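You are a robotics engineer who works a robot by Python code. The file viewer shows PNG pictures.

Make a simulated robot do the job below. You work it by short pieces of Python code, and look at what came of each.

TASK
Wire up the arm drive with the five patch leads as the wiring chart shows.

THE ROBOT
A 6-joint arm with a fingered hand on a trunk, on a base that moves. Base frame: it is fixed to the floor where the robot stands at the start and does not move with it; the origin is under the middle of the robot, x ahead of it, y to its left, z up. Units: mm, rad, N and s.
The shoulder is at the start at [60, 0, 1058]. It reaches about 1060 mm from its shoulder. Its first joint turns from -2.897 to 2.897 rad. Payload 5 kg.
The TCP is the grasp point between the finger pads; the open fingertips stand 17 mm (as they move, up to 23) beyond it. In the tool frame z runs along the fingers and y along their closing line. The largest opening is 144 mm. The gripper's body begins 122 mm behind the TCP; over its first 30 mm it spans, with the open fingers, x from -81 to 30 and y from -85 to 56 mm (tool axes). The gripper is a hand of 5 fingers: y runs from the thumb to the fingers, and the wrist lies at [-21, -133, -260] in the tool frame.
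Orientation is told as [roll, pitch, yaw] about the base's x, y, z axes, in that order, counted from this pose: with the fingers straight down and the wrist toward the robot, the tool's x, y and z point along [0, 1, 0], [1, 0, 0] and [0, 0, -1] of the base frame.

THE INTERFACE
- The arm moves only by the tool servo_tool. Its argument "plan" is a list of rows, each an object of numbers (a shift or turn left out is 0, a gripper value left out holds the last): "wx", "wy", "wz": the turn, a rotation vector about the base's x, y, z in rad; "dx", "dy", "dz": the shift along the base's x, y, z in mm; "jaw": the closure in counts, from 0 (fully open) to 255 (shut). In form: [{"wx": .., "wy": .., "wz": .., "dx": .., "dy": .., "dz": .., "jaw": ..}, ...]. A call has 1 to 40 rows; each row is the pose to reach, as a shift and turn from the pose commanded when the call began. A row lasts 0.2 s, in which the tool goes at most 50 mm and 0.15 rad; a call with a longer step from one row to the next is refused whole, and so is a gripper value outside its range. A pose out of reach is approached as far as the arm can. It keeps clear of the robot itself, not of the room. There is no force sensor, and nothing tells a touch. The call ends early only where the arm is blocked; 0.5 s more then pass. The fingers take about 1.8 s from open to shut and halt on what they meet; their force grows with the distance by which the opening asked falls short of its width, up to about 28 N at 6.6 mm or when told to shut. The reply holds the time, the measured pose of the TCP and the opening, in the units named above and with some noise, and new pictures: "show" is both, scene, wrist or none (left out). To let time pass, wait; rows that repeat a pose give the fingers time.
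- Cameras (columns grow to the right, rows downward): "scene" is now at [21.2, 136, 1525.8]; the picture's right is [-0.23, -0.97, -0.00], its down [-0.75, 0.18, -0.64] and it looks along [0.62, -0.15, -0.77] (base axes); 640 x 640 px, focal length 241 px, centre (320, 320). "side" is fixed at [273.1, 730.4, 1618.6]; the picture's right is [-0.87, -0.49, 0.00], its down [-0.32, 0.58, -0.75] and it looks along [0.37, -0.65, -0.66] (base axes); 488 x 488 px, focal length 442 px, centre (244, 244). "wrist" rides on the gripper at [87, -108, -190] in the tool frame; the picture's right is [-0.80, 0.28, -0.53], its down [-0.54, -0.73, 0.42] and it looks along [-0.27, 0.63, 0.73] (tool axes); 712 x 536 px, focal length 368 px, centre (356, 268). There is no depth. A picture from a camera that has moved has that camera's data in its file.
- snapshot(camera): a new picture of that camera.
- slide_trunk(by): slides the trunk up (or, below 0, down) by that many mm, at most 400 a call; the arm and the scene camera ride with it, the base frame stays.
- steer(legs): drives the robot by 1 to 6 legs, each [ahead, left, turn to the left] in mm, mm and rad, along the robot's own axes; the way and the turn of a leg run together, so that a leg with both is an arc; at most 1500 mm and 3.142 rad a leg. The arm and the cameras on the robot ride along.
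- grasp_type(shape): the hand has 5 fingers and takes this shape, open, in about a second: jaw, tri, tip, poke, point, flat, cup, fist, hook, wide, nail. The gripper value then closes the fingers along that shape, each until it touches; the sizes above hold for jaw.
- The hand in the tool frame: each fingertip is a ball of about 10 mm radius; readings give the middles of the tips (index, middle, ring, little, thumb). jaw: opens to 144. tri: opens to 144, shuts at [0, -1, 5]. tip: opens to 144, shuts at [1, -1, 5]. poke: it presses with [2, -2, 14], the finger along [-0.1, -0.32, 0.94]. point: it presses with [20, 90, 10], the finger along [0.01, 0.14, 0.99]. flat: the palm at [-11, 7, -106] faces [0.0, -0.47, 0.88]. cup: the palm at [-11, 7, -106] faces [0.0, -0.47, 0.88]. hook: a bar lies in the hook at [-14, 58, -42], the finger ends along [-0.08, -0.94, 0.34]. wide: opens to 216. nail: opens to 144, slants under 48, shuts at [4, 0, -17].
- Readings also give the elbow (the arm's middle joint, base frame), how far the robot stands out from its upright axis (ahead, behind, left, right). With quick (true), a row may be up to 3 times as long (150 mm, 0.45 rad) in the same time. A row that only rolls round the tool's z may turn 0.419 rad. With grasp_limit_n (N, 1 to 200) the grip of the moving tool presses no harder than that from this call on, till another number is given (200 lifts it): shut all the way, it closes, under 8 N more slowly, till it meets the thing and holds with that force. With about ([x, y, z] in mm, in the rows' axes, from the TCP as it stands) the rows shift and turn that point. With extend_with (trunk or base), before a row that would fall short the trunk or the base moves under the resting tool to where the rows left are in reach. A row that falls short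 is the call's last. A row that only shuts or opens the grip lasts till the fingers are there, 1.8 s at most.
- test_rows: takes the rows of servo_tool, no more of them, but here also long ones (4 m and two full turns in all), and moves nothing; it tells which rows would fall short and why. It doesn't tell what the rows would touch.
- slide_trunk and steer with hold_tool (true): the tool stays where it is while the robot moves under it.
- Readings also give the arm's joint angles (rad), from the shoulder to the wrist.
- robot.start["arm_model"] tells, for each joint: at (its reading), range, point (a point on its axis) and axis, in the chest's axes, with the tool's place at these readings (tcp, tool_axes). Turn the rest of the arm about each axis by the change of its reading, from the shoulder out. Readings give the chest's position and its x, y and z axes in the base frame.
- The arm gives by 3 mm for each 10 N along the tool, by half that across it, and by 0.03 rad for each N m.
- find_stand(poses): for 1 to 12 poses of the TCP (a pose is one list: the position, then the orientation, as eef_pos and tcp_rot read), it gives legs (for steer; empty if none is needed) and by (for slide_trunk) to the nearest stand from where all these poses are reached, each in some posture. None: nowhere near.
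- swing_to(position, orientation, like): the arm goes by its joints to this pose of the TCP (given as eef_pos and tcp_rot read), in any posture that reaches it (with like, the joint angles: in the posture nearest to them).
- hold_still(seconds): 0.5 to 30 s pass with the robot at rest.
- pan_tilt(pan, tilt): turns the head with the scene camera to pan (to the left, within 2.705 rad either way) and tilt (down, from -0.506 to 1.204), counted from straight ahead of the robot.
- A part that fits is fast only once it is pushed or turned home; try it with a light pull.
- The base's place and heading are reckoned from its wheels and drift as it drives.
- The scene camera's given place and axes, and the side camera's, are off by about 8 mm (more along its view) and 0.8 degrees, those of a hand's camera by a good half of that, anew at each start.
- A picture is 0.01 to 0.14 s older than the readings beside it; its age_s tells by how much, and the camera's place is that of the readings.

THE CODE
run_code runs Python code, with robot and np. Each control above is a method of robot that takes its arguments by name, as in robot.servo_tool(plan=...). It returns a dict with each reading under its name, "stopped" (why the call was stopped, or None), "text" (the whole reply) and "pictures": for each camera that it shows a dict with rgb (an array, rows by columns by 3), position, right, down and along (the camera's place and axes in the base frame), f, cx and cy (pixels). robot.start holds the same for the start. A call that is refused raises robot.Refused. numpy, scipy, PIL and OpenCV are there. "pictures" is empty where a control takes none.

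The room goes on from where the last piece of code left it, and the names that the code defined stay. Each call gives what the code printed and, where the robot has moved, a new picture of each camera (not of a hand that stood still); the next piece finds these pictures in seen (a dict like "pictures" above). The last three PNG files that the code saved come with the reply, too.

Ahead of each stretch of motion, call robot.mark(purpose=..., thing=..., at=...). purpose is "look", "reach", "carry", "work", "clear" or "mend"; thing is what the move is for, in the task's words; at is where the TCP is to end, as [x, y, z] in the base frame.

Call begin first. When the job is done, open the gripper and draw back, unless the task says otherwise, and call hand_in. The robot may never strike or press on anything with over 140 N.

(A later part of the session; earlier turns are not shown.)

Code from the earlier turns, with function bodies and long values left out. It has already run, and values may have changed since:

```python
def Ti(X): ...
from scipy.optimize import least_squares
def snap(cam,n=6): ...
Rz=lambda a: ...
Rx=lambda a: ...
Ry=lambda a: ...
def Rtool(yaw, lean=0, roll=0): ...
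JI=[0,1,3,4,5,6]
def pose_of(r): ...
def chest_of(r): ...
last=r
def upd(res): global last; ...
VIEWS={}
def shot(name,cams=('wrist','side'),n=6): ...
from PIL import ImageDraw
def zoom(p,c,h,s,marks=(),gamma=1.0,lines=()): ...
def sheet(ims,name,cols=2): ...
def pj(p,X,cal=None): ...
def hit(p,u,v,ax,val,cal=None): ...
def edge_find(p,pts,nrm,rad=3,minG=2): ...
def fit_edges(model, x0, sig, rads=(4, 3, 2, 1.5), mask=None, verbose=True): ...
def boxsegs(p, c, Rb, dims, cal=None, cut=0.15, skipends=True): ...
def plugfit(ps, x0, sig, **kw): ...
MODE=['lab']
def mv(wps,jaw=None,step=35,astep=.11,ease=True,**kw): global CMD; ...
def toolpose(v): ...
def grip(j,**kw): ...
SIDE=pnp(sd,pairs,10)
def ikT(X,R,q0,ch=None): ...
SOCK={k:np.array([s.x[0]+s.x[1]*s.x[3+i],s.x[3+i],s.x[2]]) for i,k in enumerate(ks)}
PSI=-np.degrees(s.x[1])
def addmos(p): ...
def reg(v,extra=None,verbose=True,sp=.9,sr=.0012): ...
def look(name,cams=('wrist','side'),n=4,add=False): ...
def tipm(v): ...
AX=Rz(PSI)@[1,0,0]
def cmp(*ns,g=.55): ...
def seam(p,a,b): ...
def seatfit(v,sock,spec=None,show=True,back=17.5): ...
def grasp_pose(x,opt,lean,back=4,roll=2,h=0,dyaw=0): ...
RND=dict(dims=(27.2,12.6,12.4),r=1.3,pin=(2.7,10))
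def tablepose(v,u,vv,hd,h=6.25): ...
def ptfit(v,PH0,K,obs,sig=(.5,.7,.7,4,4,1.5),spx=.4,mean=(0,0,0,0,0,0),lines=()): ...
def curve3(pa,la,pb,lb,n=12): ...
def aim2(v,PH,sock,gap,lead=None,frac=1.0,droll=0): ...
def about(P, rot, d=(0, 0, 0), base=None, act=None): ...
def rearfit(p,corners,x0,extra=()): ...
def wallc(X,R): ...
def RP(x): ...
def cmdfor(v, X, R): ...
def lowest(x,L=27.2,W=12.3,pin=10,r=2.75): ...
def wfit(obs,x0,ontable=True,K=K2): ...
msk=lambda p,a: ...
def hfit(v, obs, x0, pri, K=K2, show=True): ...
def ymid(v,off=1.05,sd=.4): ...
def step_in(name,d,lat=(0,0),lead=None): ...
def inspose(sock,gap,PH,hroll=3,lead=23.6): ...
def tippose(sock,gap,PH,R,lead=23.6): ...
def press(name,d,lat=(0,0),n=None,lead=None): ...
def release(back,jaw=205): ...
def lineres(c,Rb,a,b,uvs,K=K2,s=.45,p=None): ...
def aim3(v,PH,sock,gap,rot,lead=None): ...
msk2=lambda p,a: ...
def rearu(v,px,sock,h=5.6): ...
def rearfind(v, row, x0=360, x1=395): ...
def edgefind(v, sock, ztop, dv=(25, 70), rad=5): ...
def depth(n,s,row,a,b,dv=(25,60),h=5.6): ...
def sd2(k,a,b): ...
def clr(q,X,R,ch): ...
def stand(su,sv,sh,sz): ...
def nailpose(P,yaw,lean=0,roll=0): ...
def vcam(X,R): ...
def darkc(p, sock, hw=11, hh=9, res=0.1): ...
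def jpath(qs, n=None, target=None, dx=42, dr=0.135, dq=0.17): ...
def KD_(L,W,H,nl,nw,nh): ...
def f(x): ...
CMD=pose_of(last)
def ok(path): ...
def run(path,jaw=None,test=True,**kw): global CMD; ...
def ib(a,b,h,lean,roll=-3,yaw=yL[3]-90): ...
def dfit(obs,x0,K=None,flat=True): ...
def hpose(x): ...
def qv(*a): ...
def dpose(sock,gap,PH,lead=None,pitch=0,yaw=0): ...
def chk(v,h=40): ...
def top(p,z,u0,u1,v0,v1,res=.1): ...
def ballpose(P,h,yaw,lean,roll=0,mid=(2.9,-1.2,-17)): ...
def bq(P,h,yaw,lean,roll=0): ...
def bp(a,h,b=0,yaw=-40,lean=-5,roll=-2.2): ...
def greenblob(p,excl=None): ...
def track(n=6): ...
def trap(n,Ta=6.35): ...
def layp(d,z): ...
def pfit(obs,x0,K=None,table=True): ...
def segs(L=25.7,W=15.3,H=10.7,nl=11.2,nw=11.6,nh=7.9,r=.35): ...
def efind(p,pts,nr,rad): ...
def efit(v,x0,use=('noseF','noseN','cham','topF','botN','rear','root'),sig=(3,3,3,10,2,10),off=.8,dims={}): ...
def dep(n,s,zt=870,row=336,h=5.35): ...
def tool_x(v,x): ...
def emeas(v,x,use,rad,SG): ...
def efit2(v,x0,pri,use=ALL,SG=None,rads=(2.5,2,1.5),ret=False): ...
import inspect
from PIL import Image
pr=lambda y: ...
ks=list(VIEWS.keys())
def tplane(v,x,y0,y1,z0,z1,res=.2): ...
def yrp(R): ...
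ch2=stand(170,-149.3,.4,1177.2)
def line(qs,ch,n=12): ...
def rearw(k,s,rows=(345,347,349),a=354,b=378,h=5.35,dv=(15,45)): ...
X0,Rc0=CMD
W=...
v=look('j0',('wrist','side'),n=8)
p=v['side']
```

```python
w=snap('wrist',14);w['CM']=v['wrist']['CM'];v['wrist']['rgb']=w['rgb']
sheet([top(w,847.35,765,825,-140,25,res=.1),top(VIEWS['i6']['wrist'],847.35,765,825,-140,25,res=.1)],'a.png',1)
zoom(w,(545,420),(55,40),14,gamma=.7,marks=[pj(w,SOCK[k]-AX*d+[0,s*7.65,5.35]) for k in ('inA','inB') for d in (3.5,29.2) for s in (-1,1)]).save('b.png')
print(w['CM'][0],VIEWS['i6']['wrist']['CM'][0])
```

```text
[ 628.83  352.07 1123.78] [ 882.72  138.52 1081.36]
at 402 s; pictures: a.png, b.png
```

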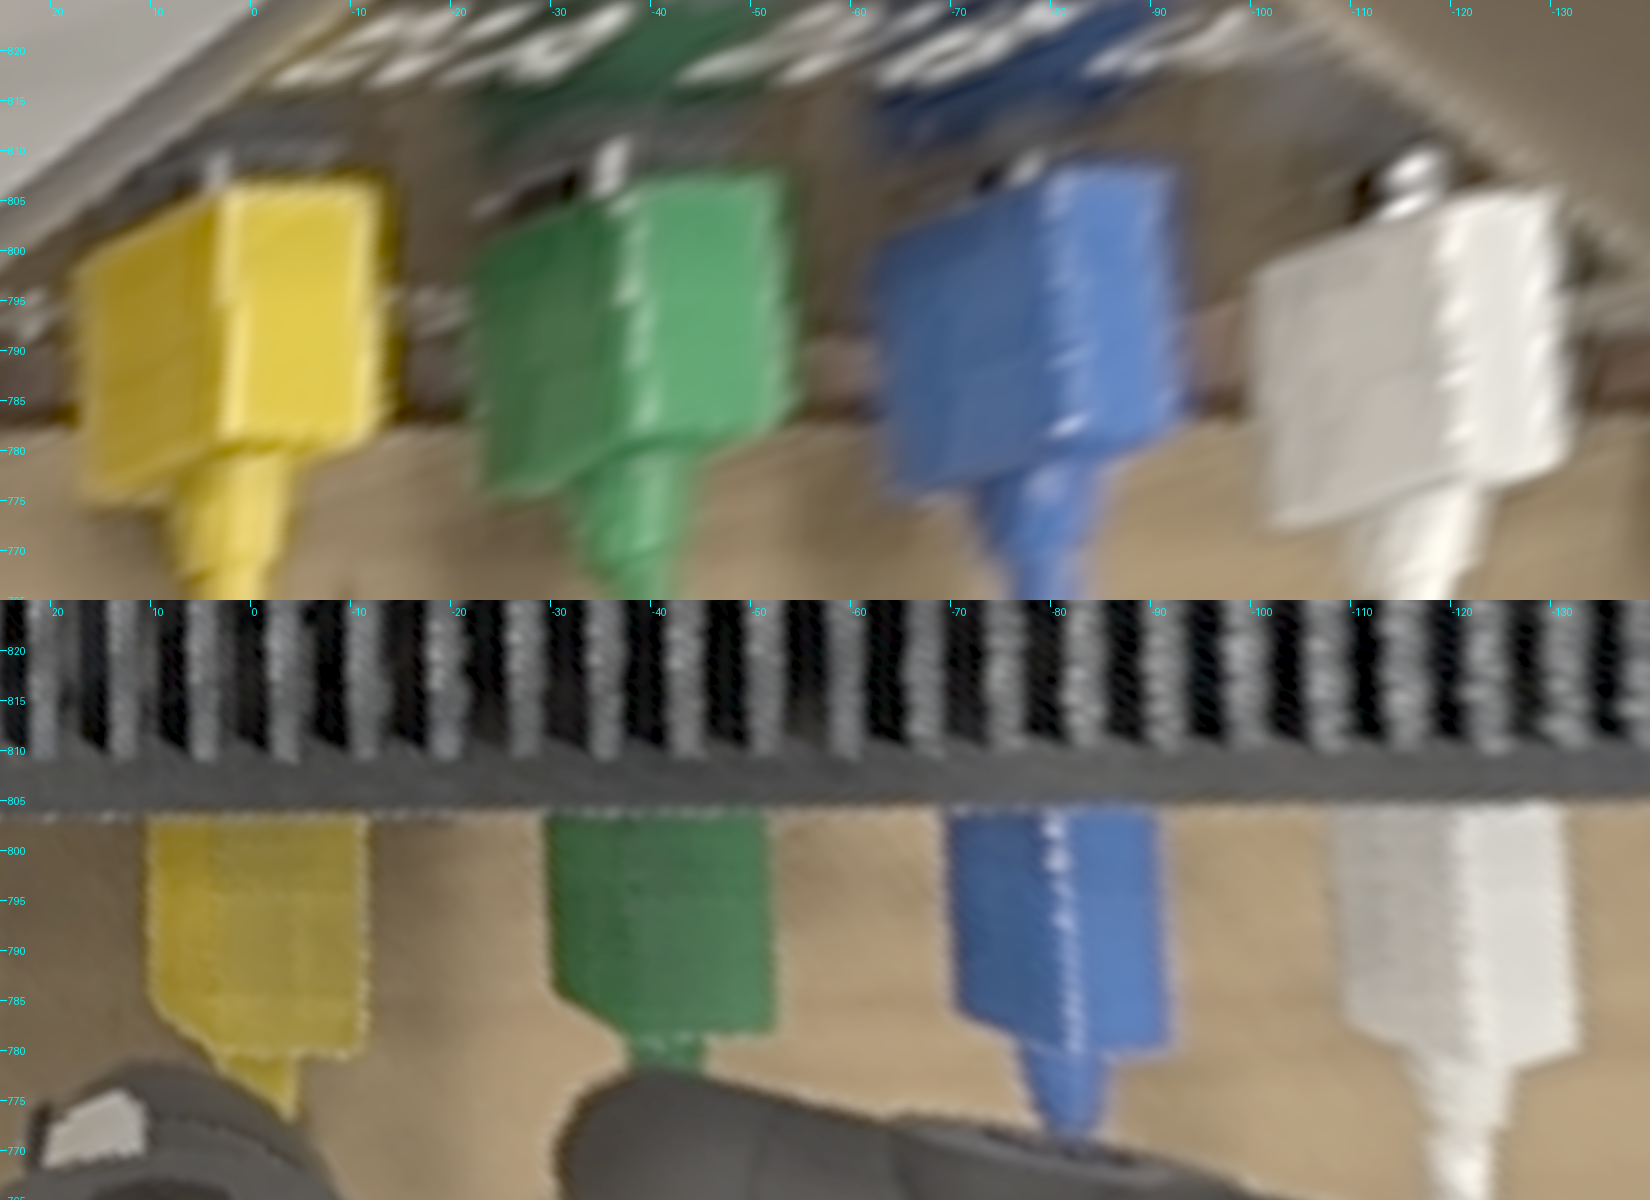

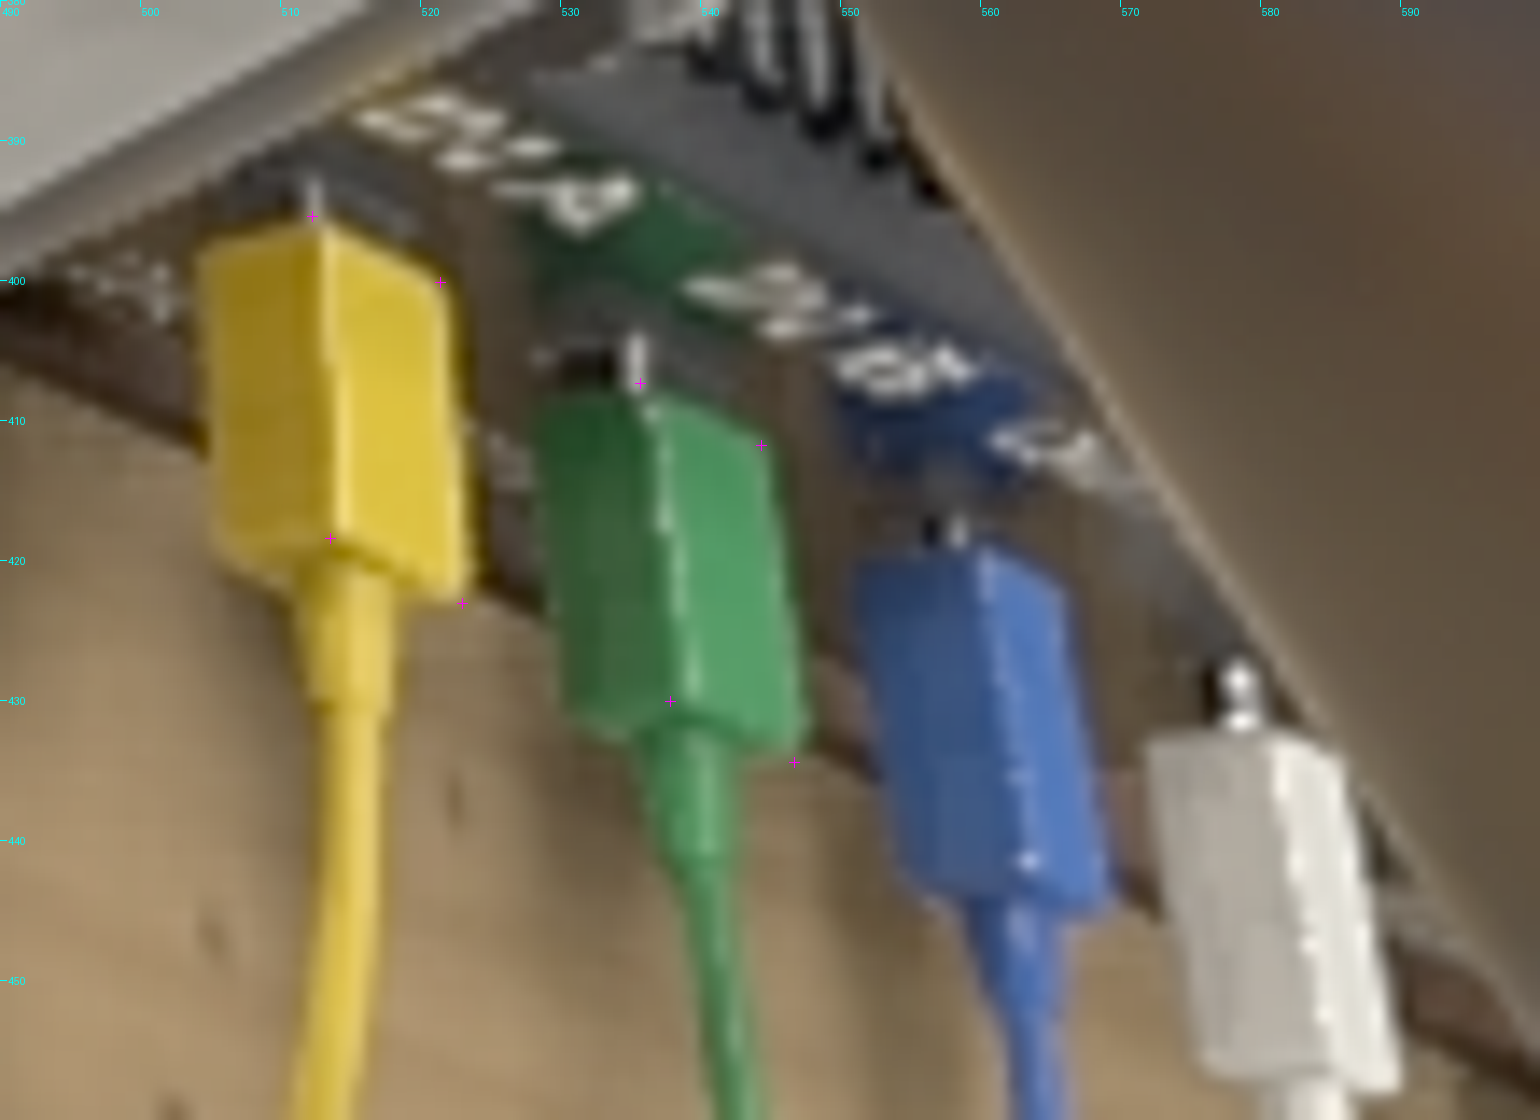

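```python
ims=[]
for n in ['z8','z9','z10','z11','a1','d11','d16','d17','e0','f13','h4','i6']:
    w=VIEWS[n]
    if 'CM' not in w['wrist']: print(n,'unreg');continue
    im=top(w['wrist'],848.15,765,815,-140,-70,res=.14);ImageDraw.Draw(im).text((200,330),n,fill=(255,0,0));ims.append(im)
    print(n,w['wrist']['CM'][0].round(),'give',(w['tp'][0]-w['cmd'][0]).round(2) if 'cmd' in w else None)
sheet(ims,'a.png',3)
```

```text
z8 [ 885.  -16. 1045.] give None
z9 [ 887.  -17. 1044.] give None
z10 [ 888.  -18. 1044.] give None
z11 [ 885.  -17. 1045.] give None
a1 [1052.   67. 1074.] give [2.08 2.73 1.41]
d11 [ 900.   34. 1035.] give [ 0.27  0.95 -0.87]
d16 [ 899.   25. 1036.] give [-5.65  0.46 -1.47]
d17 [ 895.   25. 1037.] give [ 1.46  0.95 -0.86]
e0 [ 896.   27. 1038.] give [1.37 1.73 0.09]
f13 [ 867.  118. 1055.] give [-0.49  0.47 -2.73]
h4 [ 889.   61. 1071.] give [-0.04  1.9  -0.78]
i6 [ 883.  139. 1081.] give [-1.01  2.31 -1.26]
at 402 s; pictures: a.png
```

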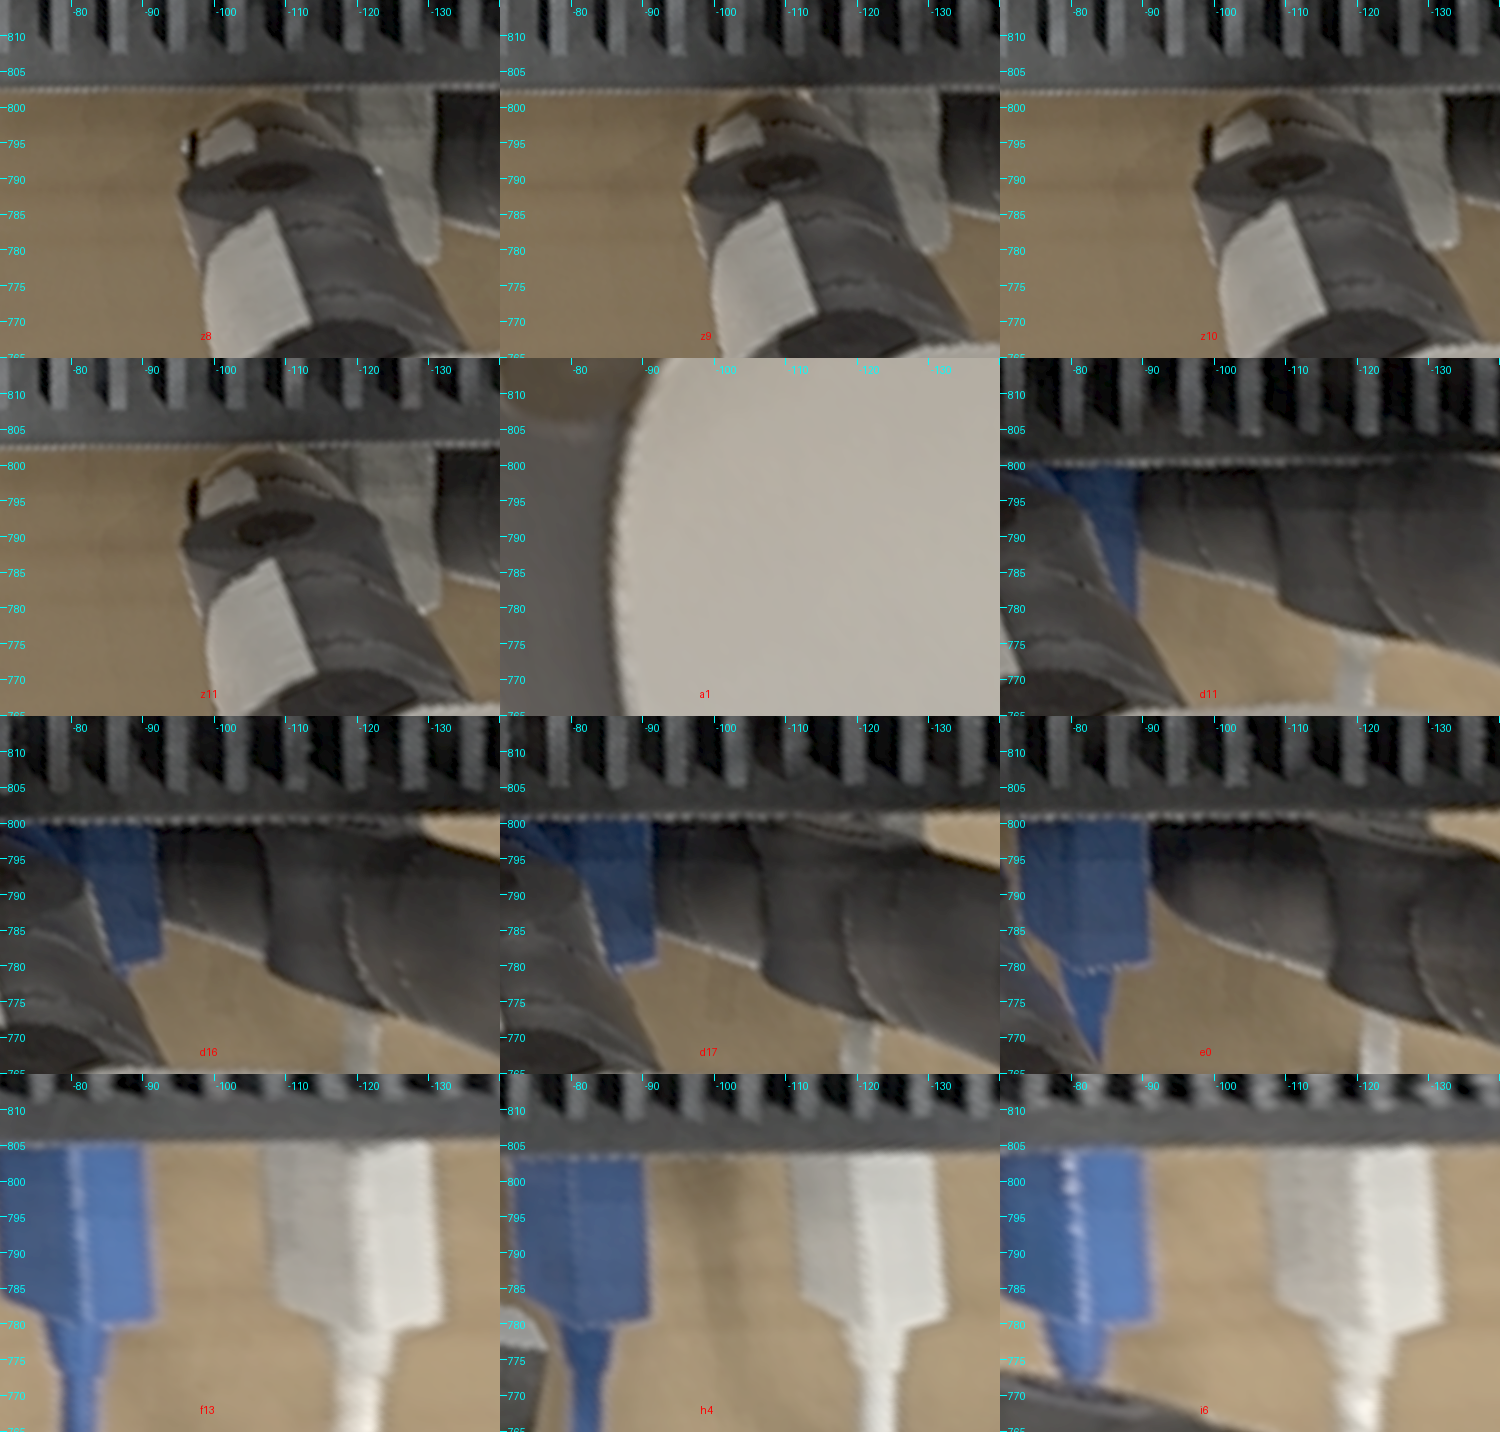

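```python
print(RND);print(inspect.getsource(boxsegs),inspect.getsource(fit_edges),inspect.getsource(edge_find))
ims=[]
for n in ('j0','i6','h4','f13'):
    p=VIEWS[n]['wrist']
    for s in ('outA','outB'):
        c=pj(p,SOCK[s]-AX*18);ims.append(zoom(p,c,22,10,gamma=.7))
sheet(ims,'a.png',4)
```

```text
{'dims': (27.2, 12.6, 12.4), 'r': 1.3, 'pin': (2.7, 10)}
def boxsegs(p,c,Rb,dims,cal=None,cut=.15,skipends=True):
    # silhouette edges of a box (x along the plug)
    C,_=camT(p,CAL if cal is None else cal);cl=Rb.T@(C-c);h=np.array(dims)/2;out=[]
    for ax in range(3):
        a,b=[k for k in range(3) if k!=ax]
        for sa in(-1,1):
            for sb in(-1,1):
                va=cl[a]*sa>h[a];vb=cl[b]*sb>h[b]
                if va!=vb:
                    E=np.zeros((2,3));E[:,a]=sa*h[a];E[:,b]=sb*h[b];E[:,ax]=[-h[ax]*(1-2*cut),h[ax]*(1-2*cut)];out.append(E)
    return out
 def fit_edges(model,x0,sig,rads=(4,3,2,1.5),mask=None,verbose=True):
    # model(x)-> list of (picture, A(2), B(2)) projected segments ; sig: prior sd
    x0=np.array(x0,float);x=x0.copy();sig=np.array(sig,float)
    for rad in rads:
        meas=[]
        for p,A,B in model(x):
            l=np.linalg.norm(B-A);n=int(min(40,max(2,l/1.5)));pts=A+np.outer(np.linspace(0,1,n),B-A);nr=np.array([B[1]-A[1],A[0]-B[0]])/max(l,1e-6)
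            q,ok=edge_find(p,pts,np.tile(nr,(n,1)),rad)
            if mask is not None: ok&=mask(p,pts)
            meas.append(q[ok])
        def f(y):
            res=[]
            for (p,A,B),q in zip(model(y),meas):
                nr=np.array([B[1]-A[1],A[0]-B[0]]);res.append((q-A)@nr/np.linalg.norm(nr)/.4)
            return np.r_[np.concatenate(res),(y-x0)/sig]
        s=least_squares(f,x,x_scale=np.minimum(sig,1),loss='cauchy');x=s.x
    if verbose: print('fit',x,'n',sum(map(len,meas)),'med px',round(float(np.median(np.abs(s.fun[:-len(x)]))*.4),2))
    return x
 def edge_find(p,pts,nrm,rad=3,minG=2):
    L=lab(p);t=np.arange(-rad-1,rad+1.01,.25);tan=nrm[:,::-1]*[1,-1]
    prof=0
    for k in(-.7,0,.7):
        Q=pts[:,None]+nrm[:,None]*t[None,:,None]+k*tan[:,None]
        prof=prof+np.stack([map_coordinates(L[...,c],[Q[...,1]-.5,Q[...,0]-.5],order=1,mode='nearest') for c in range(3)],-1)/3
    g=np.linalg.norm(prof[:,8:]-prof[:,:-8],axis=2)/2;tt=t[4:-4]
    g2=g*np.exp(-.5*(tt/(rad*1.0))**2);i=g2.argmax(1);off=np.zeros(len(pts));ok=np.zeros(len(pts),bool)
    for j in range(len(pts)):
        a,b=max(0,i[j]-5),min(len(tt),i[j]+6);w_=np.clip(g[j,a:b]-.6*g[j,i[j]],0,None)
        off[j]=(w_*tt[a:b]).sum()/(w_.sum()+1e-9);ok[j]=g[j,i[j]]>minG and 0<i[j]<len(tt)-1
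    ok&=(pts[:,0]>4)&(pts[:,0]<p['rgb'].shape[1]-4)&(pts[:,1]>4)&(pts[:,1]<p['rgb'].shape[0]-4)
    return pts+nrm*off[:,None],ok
at 402 s; pictures: a.png
```

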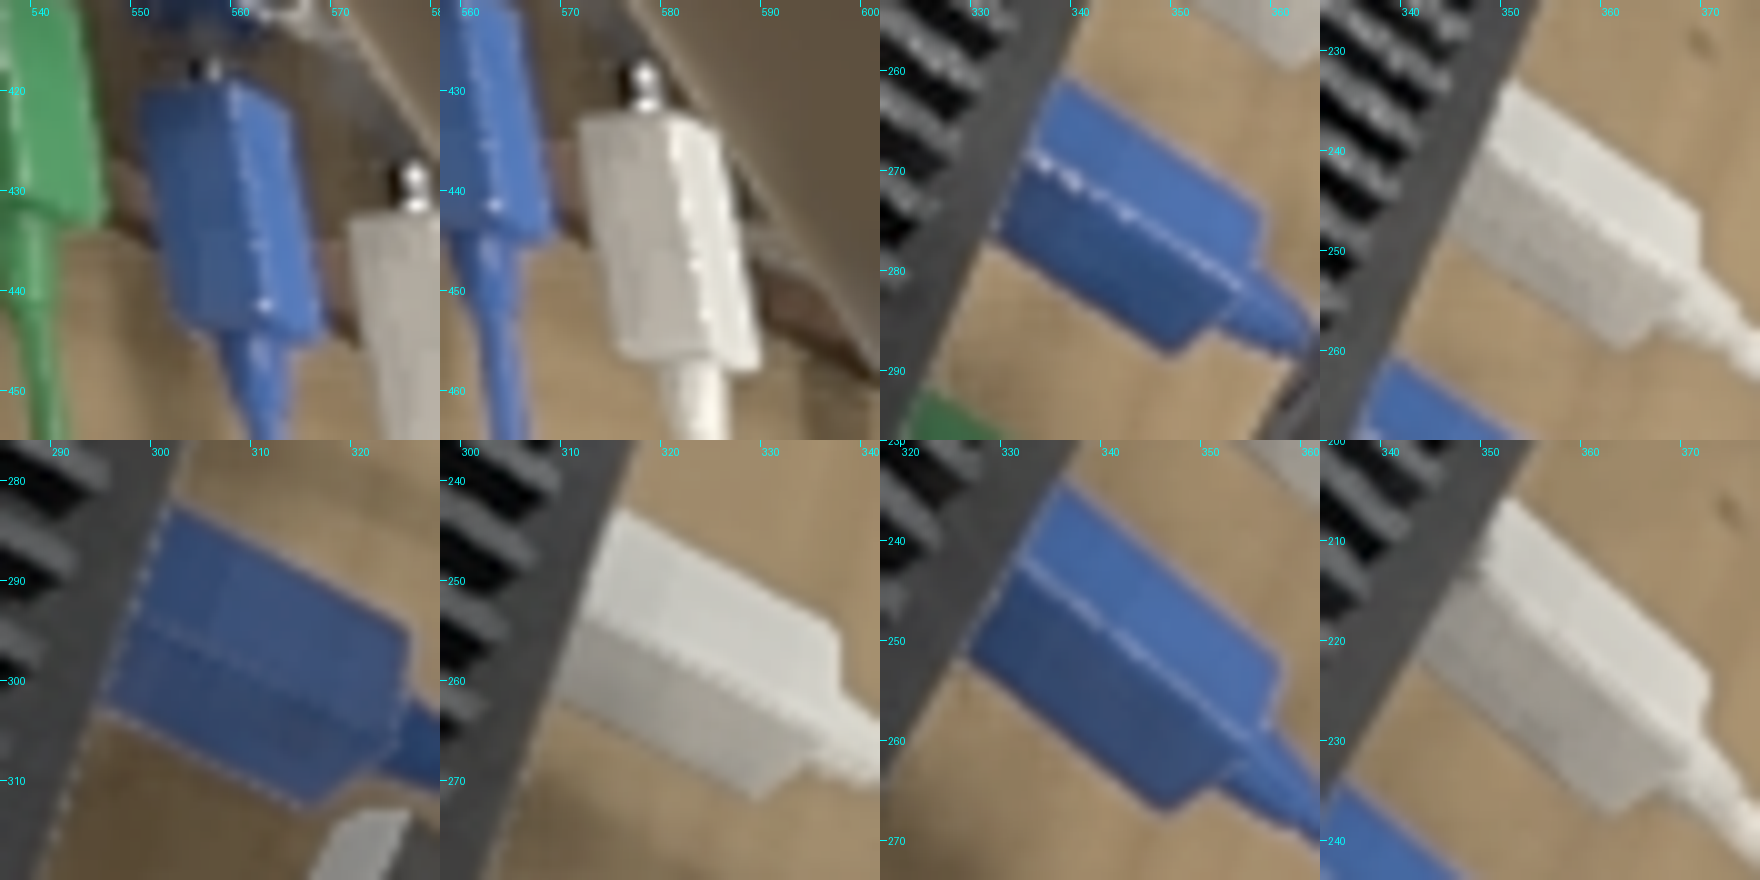

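```python
def vis(p,pts):
    C=p['CM'][0]
    if C[0]<805: return np.ones(len(pts),bool)
    return np.array([hit(p,*a,2,868)[0]<808.3 for a in pts])
FIT={}
MODE[0]='chroma'
for s,dims,d0 in [('inA',(25.7,15.3,10.7),16.3),('inB',(25.7,15.3,10.7),16.3),('outA',(27.2,12.3,12.3),17),('outB',(27.2,12.3,12.3),18.5)]:
    ps=[VIEWS[n]['wrist'] for n in (('j0','i6') if s[0]=='i' else ('j0','i6','h4','f13'))]
    x0=np.r_[SOCK[s]-AX*d0,PSI,0,0,dims]
    x,L=plugfit(ps,x0,[3,3,3,8,8,15,1,.6,.6],mask=vis,rads=(3,2,1.5,1.5),verbose=False)
    Rb=Rz(x[3])@Ry(-x[4])@Rx(x[5]);fr=x[:3]+Rb[:,0]*x[6]/2;re=x[:3]-Rb[:,0]*x[6]/2
    print(s,'front',(fr-SOCK[s]).round(2),'rear',(re-SOCK[s]).round(2),'ang',x[3:6].round(1),'dims',x[6:].round(1));FIT[s]=(x,L)
ims=[]
for n in ('j0','i6'):
    p=VIEWS[n]['wrist']
    for s in FIT: ims.append(zoom(p,pj(p,SOCK[s]-AX*18),22,10,gamma=.7,lines=[(A,B) for q,A,B in FIT[s][1] if q is p]))
sheet(ims,'a.png',4)
```

```text
inA front [-4.26  1.71  1.46] rear [-27.18   1.56   2.24] ang [  0.4  -2.  -26.7] dims [22.9 16.  16.7]
inB front [-3.77  1.11  1.64] rear [-27.81  -0.62   1.14] ang [  4.1   1.2 -22.3] dims [24.1 15.3 10.7]
outA front [-3.59  1.07  2.51] rear [-30.09  -0.89   1.98] ang [4.2 1.1 4. ] dims [26.6 10.7 11.9]
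outB front [-4.77 -1.89 -0.65] rear [-32.76  -4.75  -1.08] ang [ 5.8  0.9 -0.3] dims [28.1 12.3 11.5]
at 402 s; pictures: a.png
```

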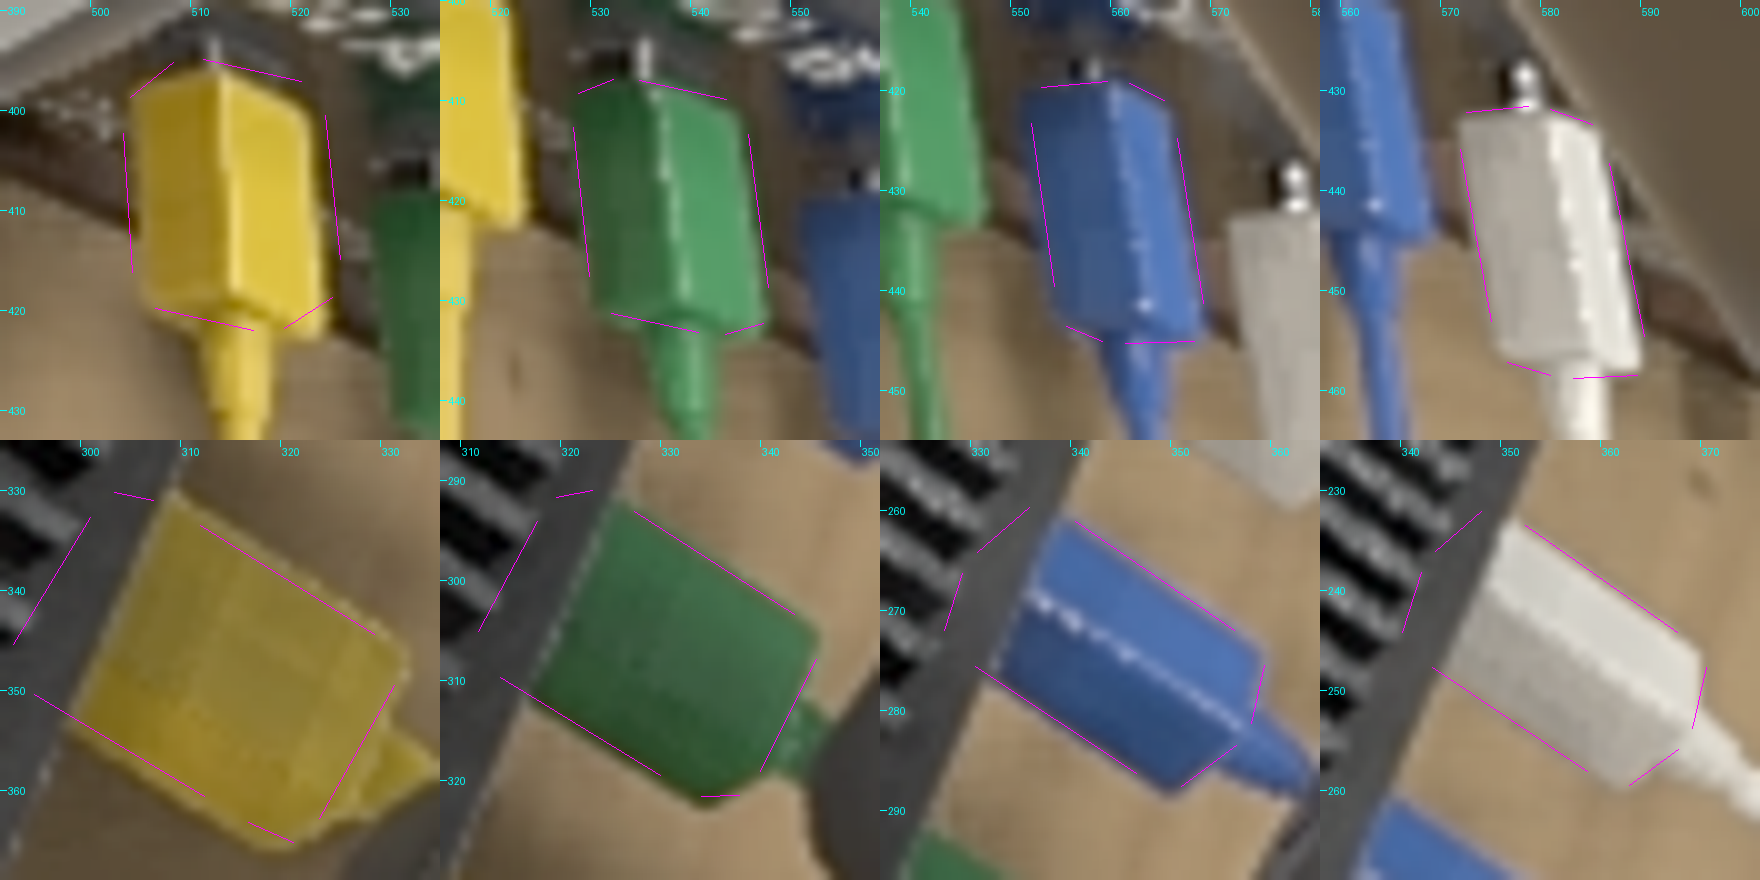

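```python
CO={'inA':({'TFN':(513.5,395.8),'TFF':(522,400),'TRF':(523.8,422),'TRN':(514.8,418.5),'BFN':(504,398.5),'BRN':(505.5,419)},{'TRF':(333.2,347),'TRN':(325.5,363.2),'BRN':(319.2,366.3)}),
'inB':({'TFN':(535.9,408.5),'TFF':(544.6,411),'TRF':(547.2,432.5),'TRN':(539.4,430.5),'BFN':(527.5,409.2),'BRN':(529.7,431)},{'TRF':(346.2,305.2),'TRN':(339.7,320.2),'BRN':(334.5,323.2)}),
'outA':({'BFN':(550.8,420.5),'TFN':(560.5,419.2),'TFF':(566,422.3),'TRF':(569.5,444),'TRN':(563.8,442.5),'BRN':(554.5,443.2)},{'TRF':(360.2,274.2),'TRN':(357.5,282),'BRN':(350,289)}),
'outB':({'BFN':(571.8,433),'TFN':(581.2,432.2),'TFF':(586,434.5),'TRF':(590.2,458),'TRN':(584.8,456.8),'BRN':(575.5,456.8)},{'TRF':(370.3,246.2),'TRN':(369.3,253.8),'BRN':(362,260.3)})}
def corner(k,d): return np.array([1 if k[1]=='F' else -1,1 if k[2]=='N' else -1,1 if k[0]=='T' else -1])*(np.array(d)/2-.25)
for s,(a,b) in CO.items():
    d=(25.7,15.3,10.7) if s[0]=='i' else (27.2,12.3,12.3)
    def f(x):
        Rb=Rz(x[3])@Ry(-x[4])@Rx(x[5]);dd=(x[6],)+d[1:];r=[(pj(VIEWS[n]['wrist'],x[:3]+Rb@corner(k,dd))-uv)/.5 for n,o in (('j0',a),('i6',b)) for k,uv in o.items()]
        m=x[:3]+Rb[:,0]*((SOCK[s][0]+2-x[0])/Rb[0,0])-SOCK[s]
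        return np.r_[np.concatenate(r),m[1:]/.6,(x[6]-d[0])/1.]
    r=least_squares(f,np.r_[SOCK[s]-AX*17,0,0,0,d[0]]);x=r.x;Rb=Rz(x[3])@Ry(-x[4])@Rx(x[5])
    print(s,'front',(x[:3]+Rb[:,0]*x[6]/2-SOCK[s]).round(2),'rear',(x[:3]-Rb[:,0]*x[6]/2-SOCK[s]).round(2),'ang',x[3:6].round(1),'L',x[6].round(1),'rms',np.sqrt((r.fun**2).mean()).round(2))
```

```text
inA front [-4.29  0.41  0.77] rear [-29.66   1.5    1.91] ang [-2.5 -2.6 -1.9] L 25.4 rms 1.29
inB front [-3.5   0.2   0.26] rear [-28.64  -0.83   0.42] ang [ 2.4 -0.4 -3.8] L 25.2 rms 1.22
outA front [-3.61 -0.22  0.65] rear [-30.3   -0.87   1.87] ang [ 1.4 -2.6  5.2] L 26.7 rms 0.8
outB front [-5.43 -1.19 -0.37] rear [-32.56  -5.01  -1.7 ] ang [8.  2.8 5.1] L 27.4 rms 0.58
at 402 s; pictures: none, as the robot has not moved
```

```python
ims=[]
for n in ks[ks.index('c1'):]+['i1','i6','j0']:
    w=VIEWS[n].get('wrist')
    if w is None or 'CM' not in w: continue
    P=SOCK['m1']-AX*18;C,M=w['CM'];c=pj(w,P);dist=np.linalg.norm(P-C)
    if (P-C)@M[:,2]>0 and 20<c[0]<690 and 20<c[1]<515 and not (c[0]>400 and 170<c[1]<440+0.6*(c[0]-540)*(c[0]>540)) and dist<560:
        print(n,C.round(),c.round(),round(dist))
        im=zoom(w,c,22,7,gamma=.7);ImageDraw.Draw(im).text((130,290),n,fill=(255,0,0));ims.append((n,im))
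print(len(ims))
sel=ims[::max(1,len(ims)//24)][:30]
sheet([i for n,i in sel],'a.png',6)
```

```text
c8 [ 916. -180. 1198.] [257. 461.] 379
d5 [ 885.   28. 1039.] [387. 200.] 332
d12 [ 892.   27. 1039.] [392. 208.] 334
d13 [ 894.   26. 1037.] [394. 208.] 332
d14 [ 897.   25. 1036.] [395. 209.] 332
d15 [ 898.   26. 1035.] [396. 210.] 332
d16 [ 899.   25. 1036.] [396. 211.] 332
d17 [ 895.   25. 1037.] [395. 209.] 332
e0 [ 896.   27. 1038.] [395. 210.] 334
f13 [ 867.  118. 1055.] [387. 166.] 409
f14 [ 872.  118. 1018.] [415. 149.] 392
f15 [ 868.  117. 1017.] [423. 150.] 390
f16 [ 872.  117. 1018.] [425. 155.] 392
f17 [ 875.  117. 1018.] [427. 157.] 392
f18 [ 878.  117. 1018.] [428. 159.] 393
f19 [ 879.  117. 1018.] [429. 160.] 393
f20 [ 879.  117. 1018.] [429. 160.] 393
f21 [ 878.  117. 1018.] [429. 159.] 393
f22 [ 878.  118. 1017.] [430. 159.] 393
g14 [ 882.  225. 1049.] [362. 103.] 502
g15 [ 888.  228. 1006.] [394.  96.] 490
g16 [ 892.  228. 1008.] [398.  98.] 491
g17 [ 898.  229. 1007.] [401. 101.] 493
g18 [ 899.  229. 1007.] [402. 103.] 493
g19 [ 898.  230. 1008.] [403. 103.] 494
g20 [ 897.  230. 1008.] [402. 103.] 494
h4 [ 889.   61. 1071.] [345. 182.] 378
h5 [ 879.   94. 1021.] [387. 191.] 375
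h6 [ 887.   95. 1020.] [393. 195.] 377
h7 [ 892.   94. 1019.] [397. 199.] 376
h8 [ 896.   94. 1019.] [397. 201.] 378
h9 [ 897.   94. 1019.] [398. 202.] 378
h10 [ 897.   94. 1019.] [398. 202.] 378
h11 [ 894.   95. 1020.] [398. 201.] 379
i1 [ 892.  129. 1036.] [397. 174.] 414
i6 [ 883.  139. 1081.] [377. 192.] 443
36
at 402 s; pictures: a.png
```

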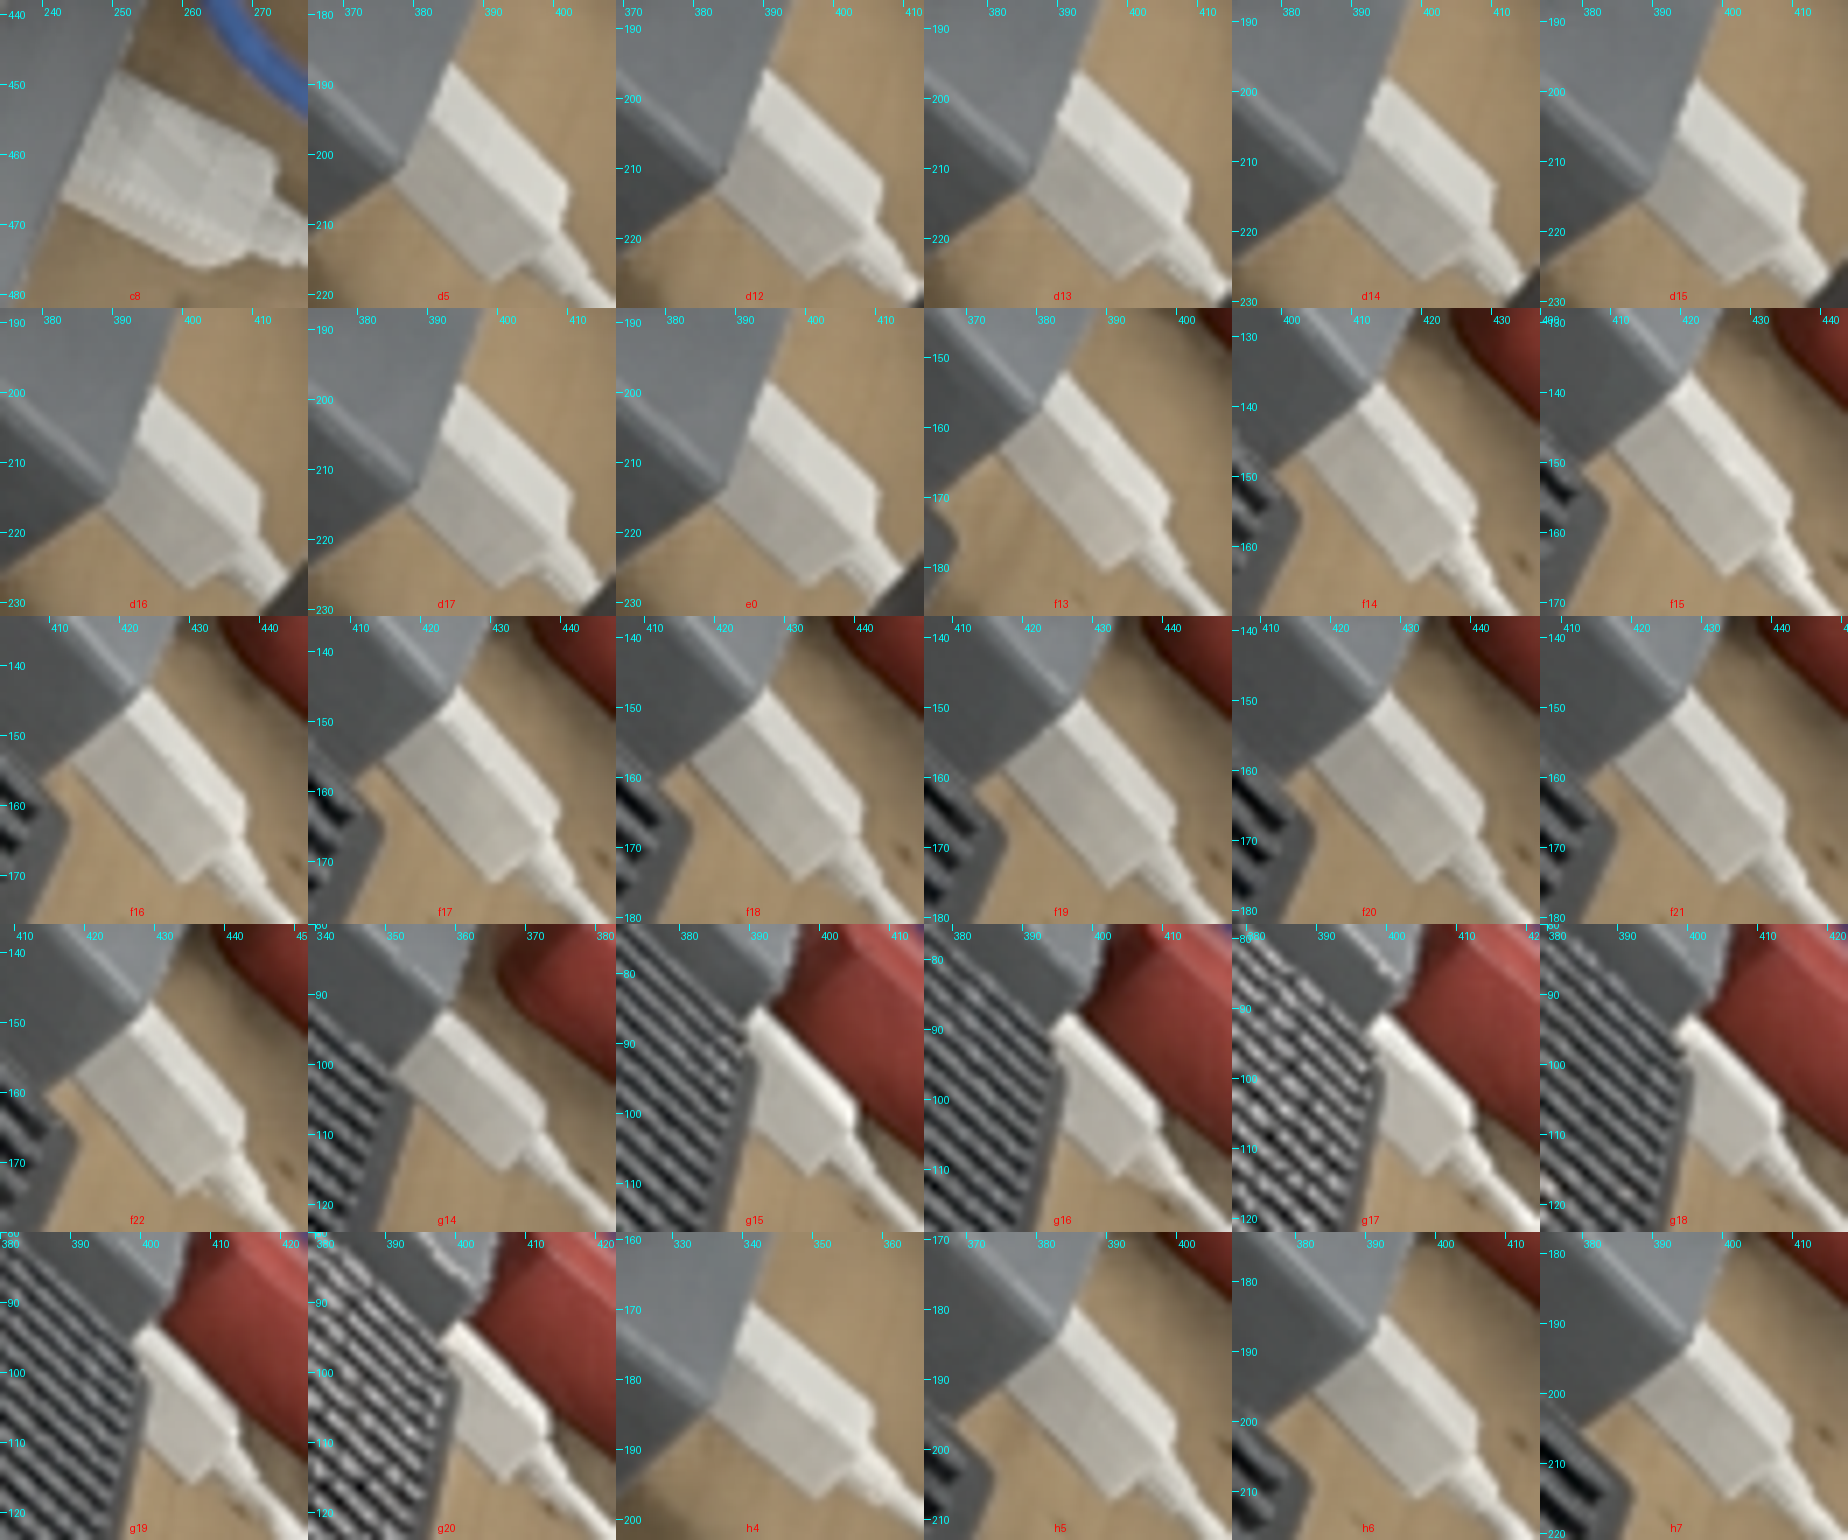

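```python
def vis2(p,pts): return np.array([hit(p,*a,2,876)[0]<808.5 for a in pts])
for s,names in [('m1',('c8','d5','e0','h4','f14','f13','i6','g14')),('outB',('h4','f13','i6','f14','g14','i1'))]:
    ps=[VIEWS[n]['wrist'] for n in names]
    x,L=plugfit(ps,np.r_[SOCK[s]-AX*18.5,PSI,0,0,27.2,12.3,12.3],[3,1.5,1.5,8,8,15,.05,.6,.6],mask=vis2,rads=(3,2,1.5,1.5),verbose=False)
    Rb=Rz(x[3])@Ry(-x[4])@Rx(x[5]);print(s,'front',(x[:3]+Rb[:,0]*x[6]/2-SOCK[s]).round(2),'rear',(x[:3]-Rb[:,0]*x[6]/2-SOCK[s]).round(2),'ang',x[3:6].round(1),'dims',x[6:].round(1));FIT[s]=(x,L)
ims=[]
for n in ('c8','d5','h4','f14'):
    p=VIEWS[n]['wrist'];ims.append(zoom(p,pj(p,SOCK['m1']-AX*18),22,10,gamma=.7,lines=[(A,B) for q,A,B in FIT['m1'][1] if q is p]))
sheet(ims,'a.png',4)
```

```text
m1 front [-4.64  1.08  1.06] rear [-31.8    1.35  -0.4 ] ang [-0.6  3.1 11.8] dims [27.2 12.4 12.2]
outB front [-6.3   0.51  1.9 ] rear [-32.54  -5.61  -1.87] ang [13.1  8.   8.3] dims [27.2 12.1 11.8]
at 402 s; pictures: a.png
```

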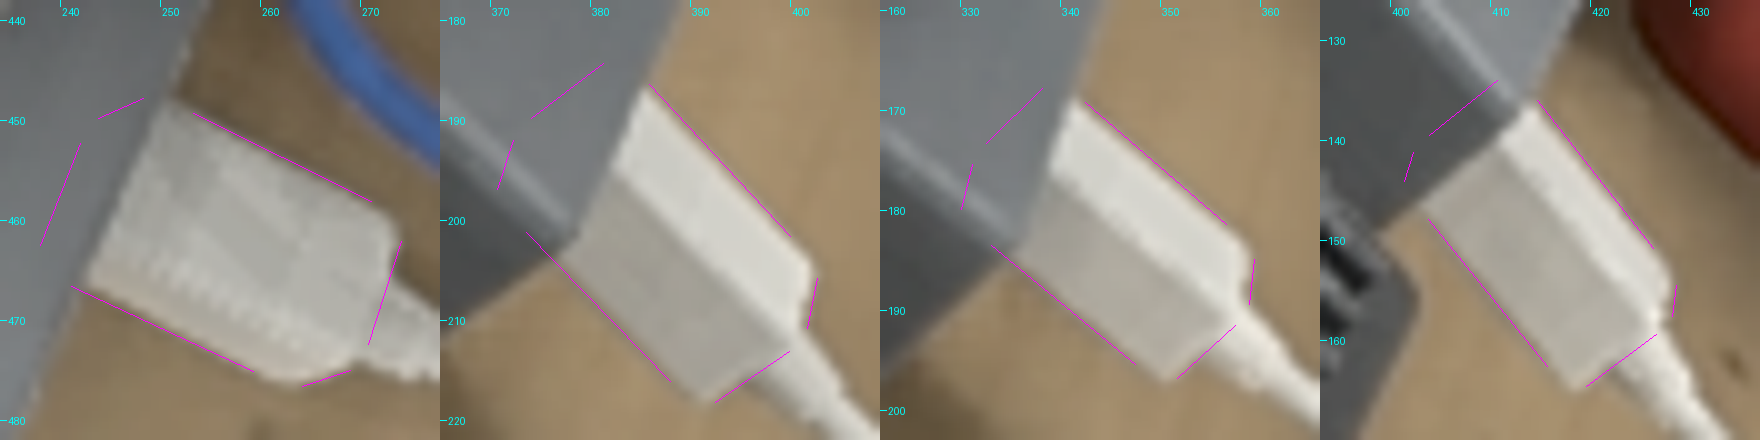

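```python
ODO=[np.zeros(3),0.,np.array([300.,-149,0])]   # shift, yaw (deg), pivot : odometry -> table
def odo(X,R): Q=Rz(ODO[1]);return ODO[2]+Q@(X-ODO[2])+ODO[0],Q@R
def unodo(X,R): Q=Rz(-ODO[1]);return ODO[2]+Q@(np.array(X,float)-ODO[0]-ODO[2]),Q@R
def look(name,cams=('wrist','side'),n=4,add=False,**kw):
    v=shot(name,cams,n)
    if 'side' in v: v['side']['CM']=SIDE
    v['tp0']=odo(*toolpose(v));reg(v,**kw);v['cmd']=CMD
    if add: addmos(v['wrist'])
    return v
upd(robot.steer(legs=[[-130,0,0]]))
upd(robot.grasp_type(shape='nail'))
CMD=pose_of(last);print(chest_of(last))
v=look('j1',n=5,sp=3,sr=.006)
```

```text
t 403.9 stop None X [605.5 249.9 925.3] rpy [ 0.2 -0.2 -4.9] w 20.4 tips [0.7, 19.2, 6.1] [0.2, -21.3, 3.9] q [-1.011, 0.403, 0.0, 2.084, -1.306, 0.749, 1.831] chestz 1177.7
t 404.9 stop None X [605.5 249.9 925.3] rpy [ 0.2 -0.2 -4.9] w 142.7 tips [0.2, 80.4, 4.3] [0.8, -81.9, 2.9] q [-1.011, 0.403, 0.0, 2.084, -1.306, 0.749, 1.829] chestz 1177.7
(array([ 169.03, -147.67, 1177.7 ]), array([[ 1.  , -0.01,  0.  ],
       [ 0.01,  1.  ,  0.  ],
       [-0.  , -0.  ,  1.  ]]))
reg d [-1.42  0.01  0.06] [ 0.03 -0.17  0.01] sd [0.39 0.86 1.22] ncc 0.91 n 8061 TCP [603.2  250.27 925.54]
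at 405 s; pictures: scene, wrist, side
```

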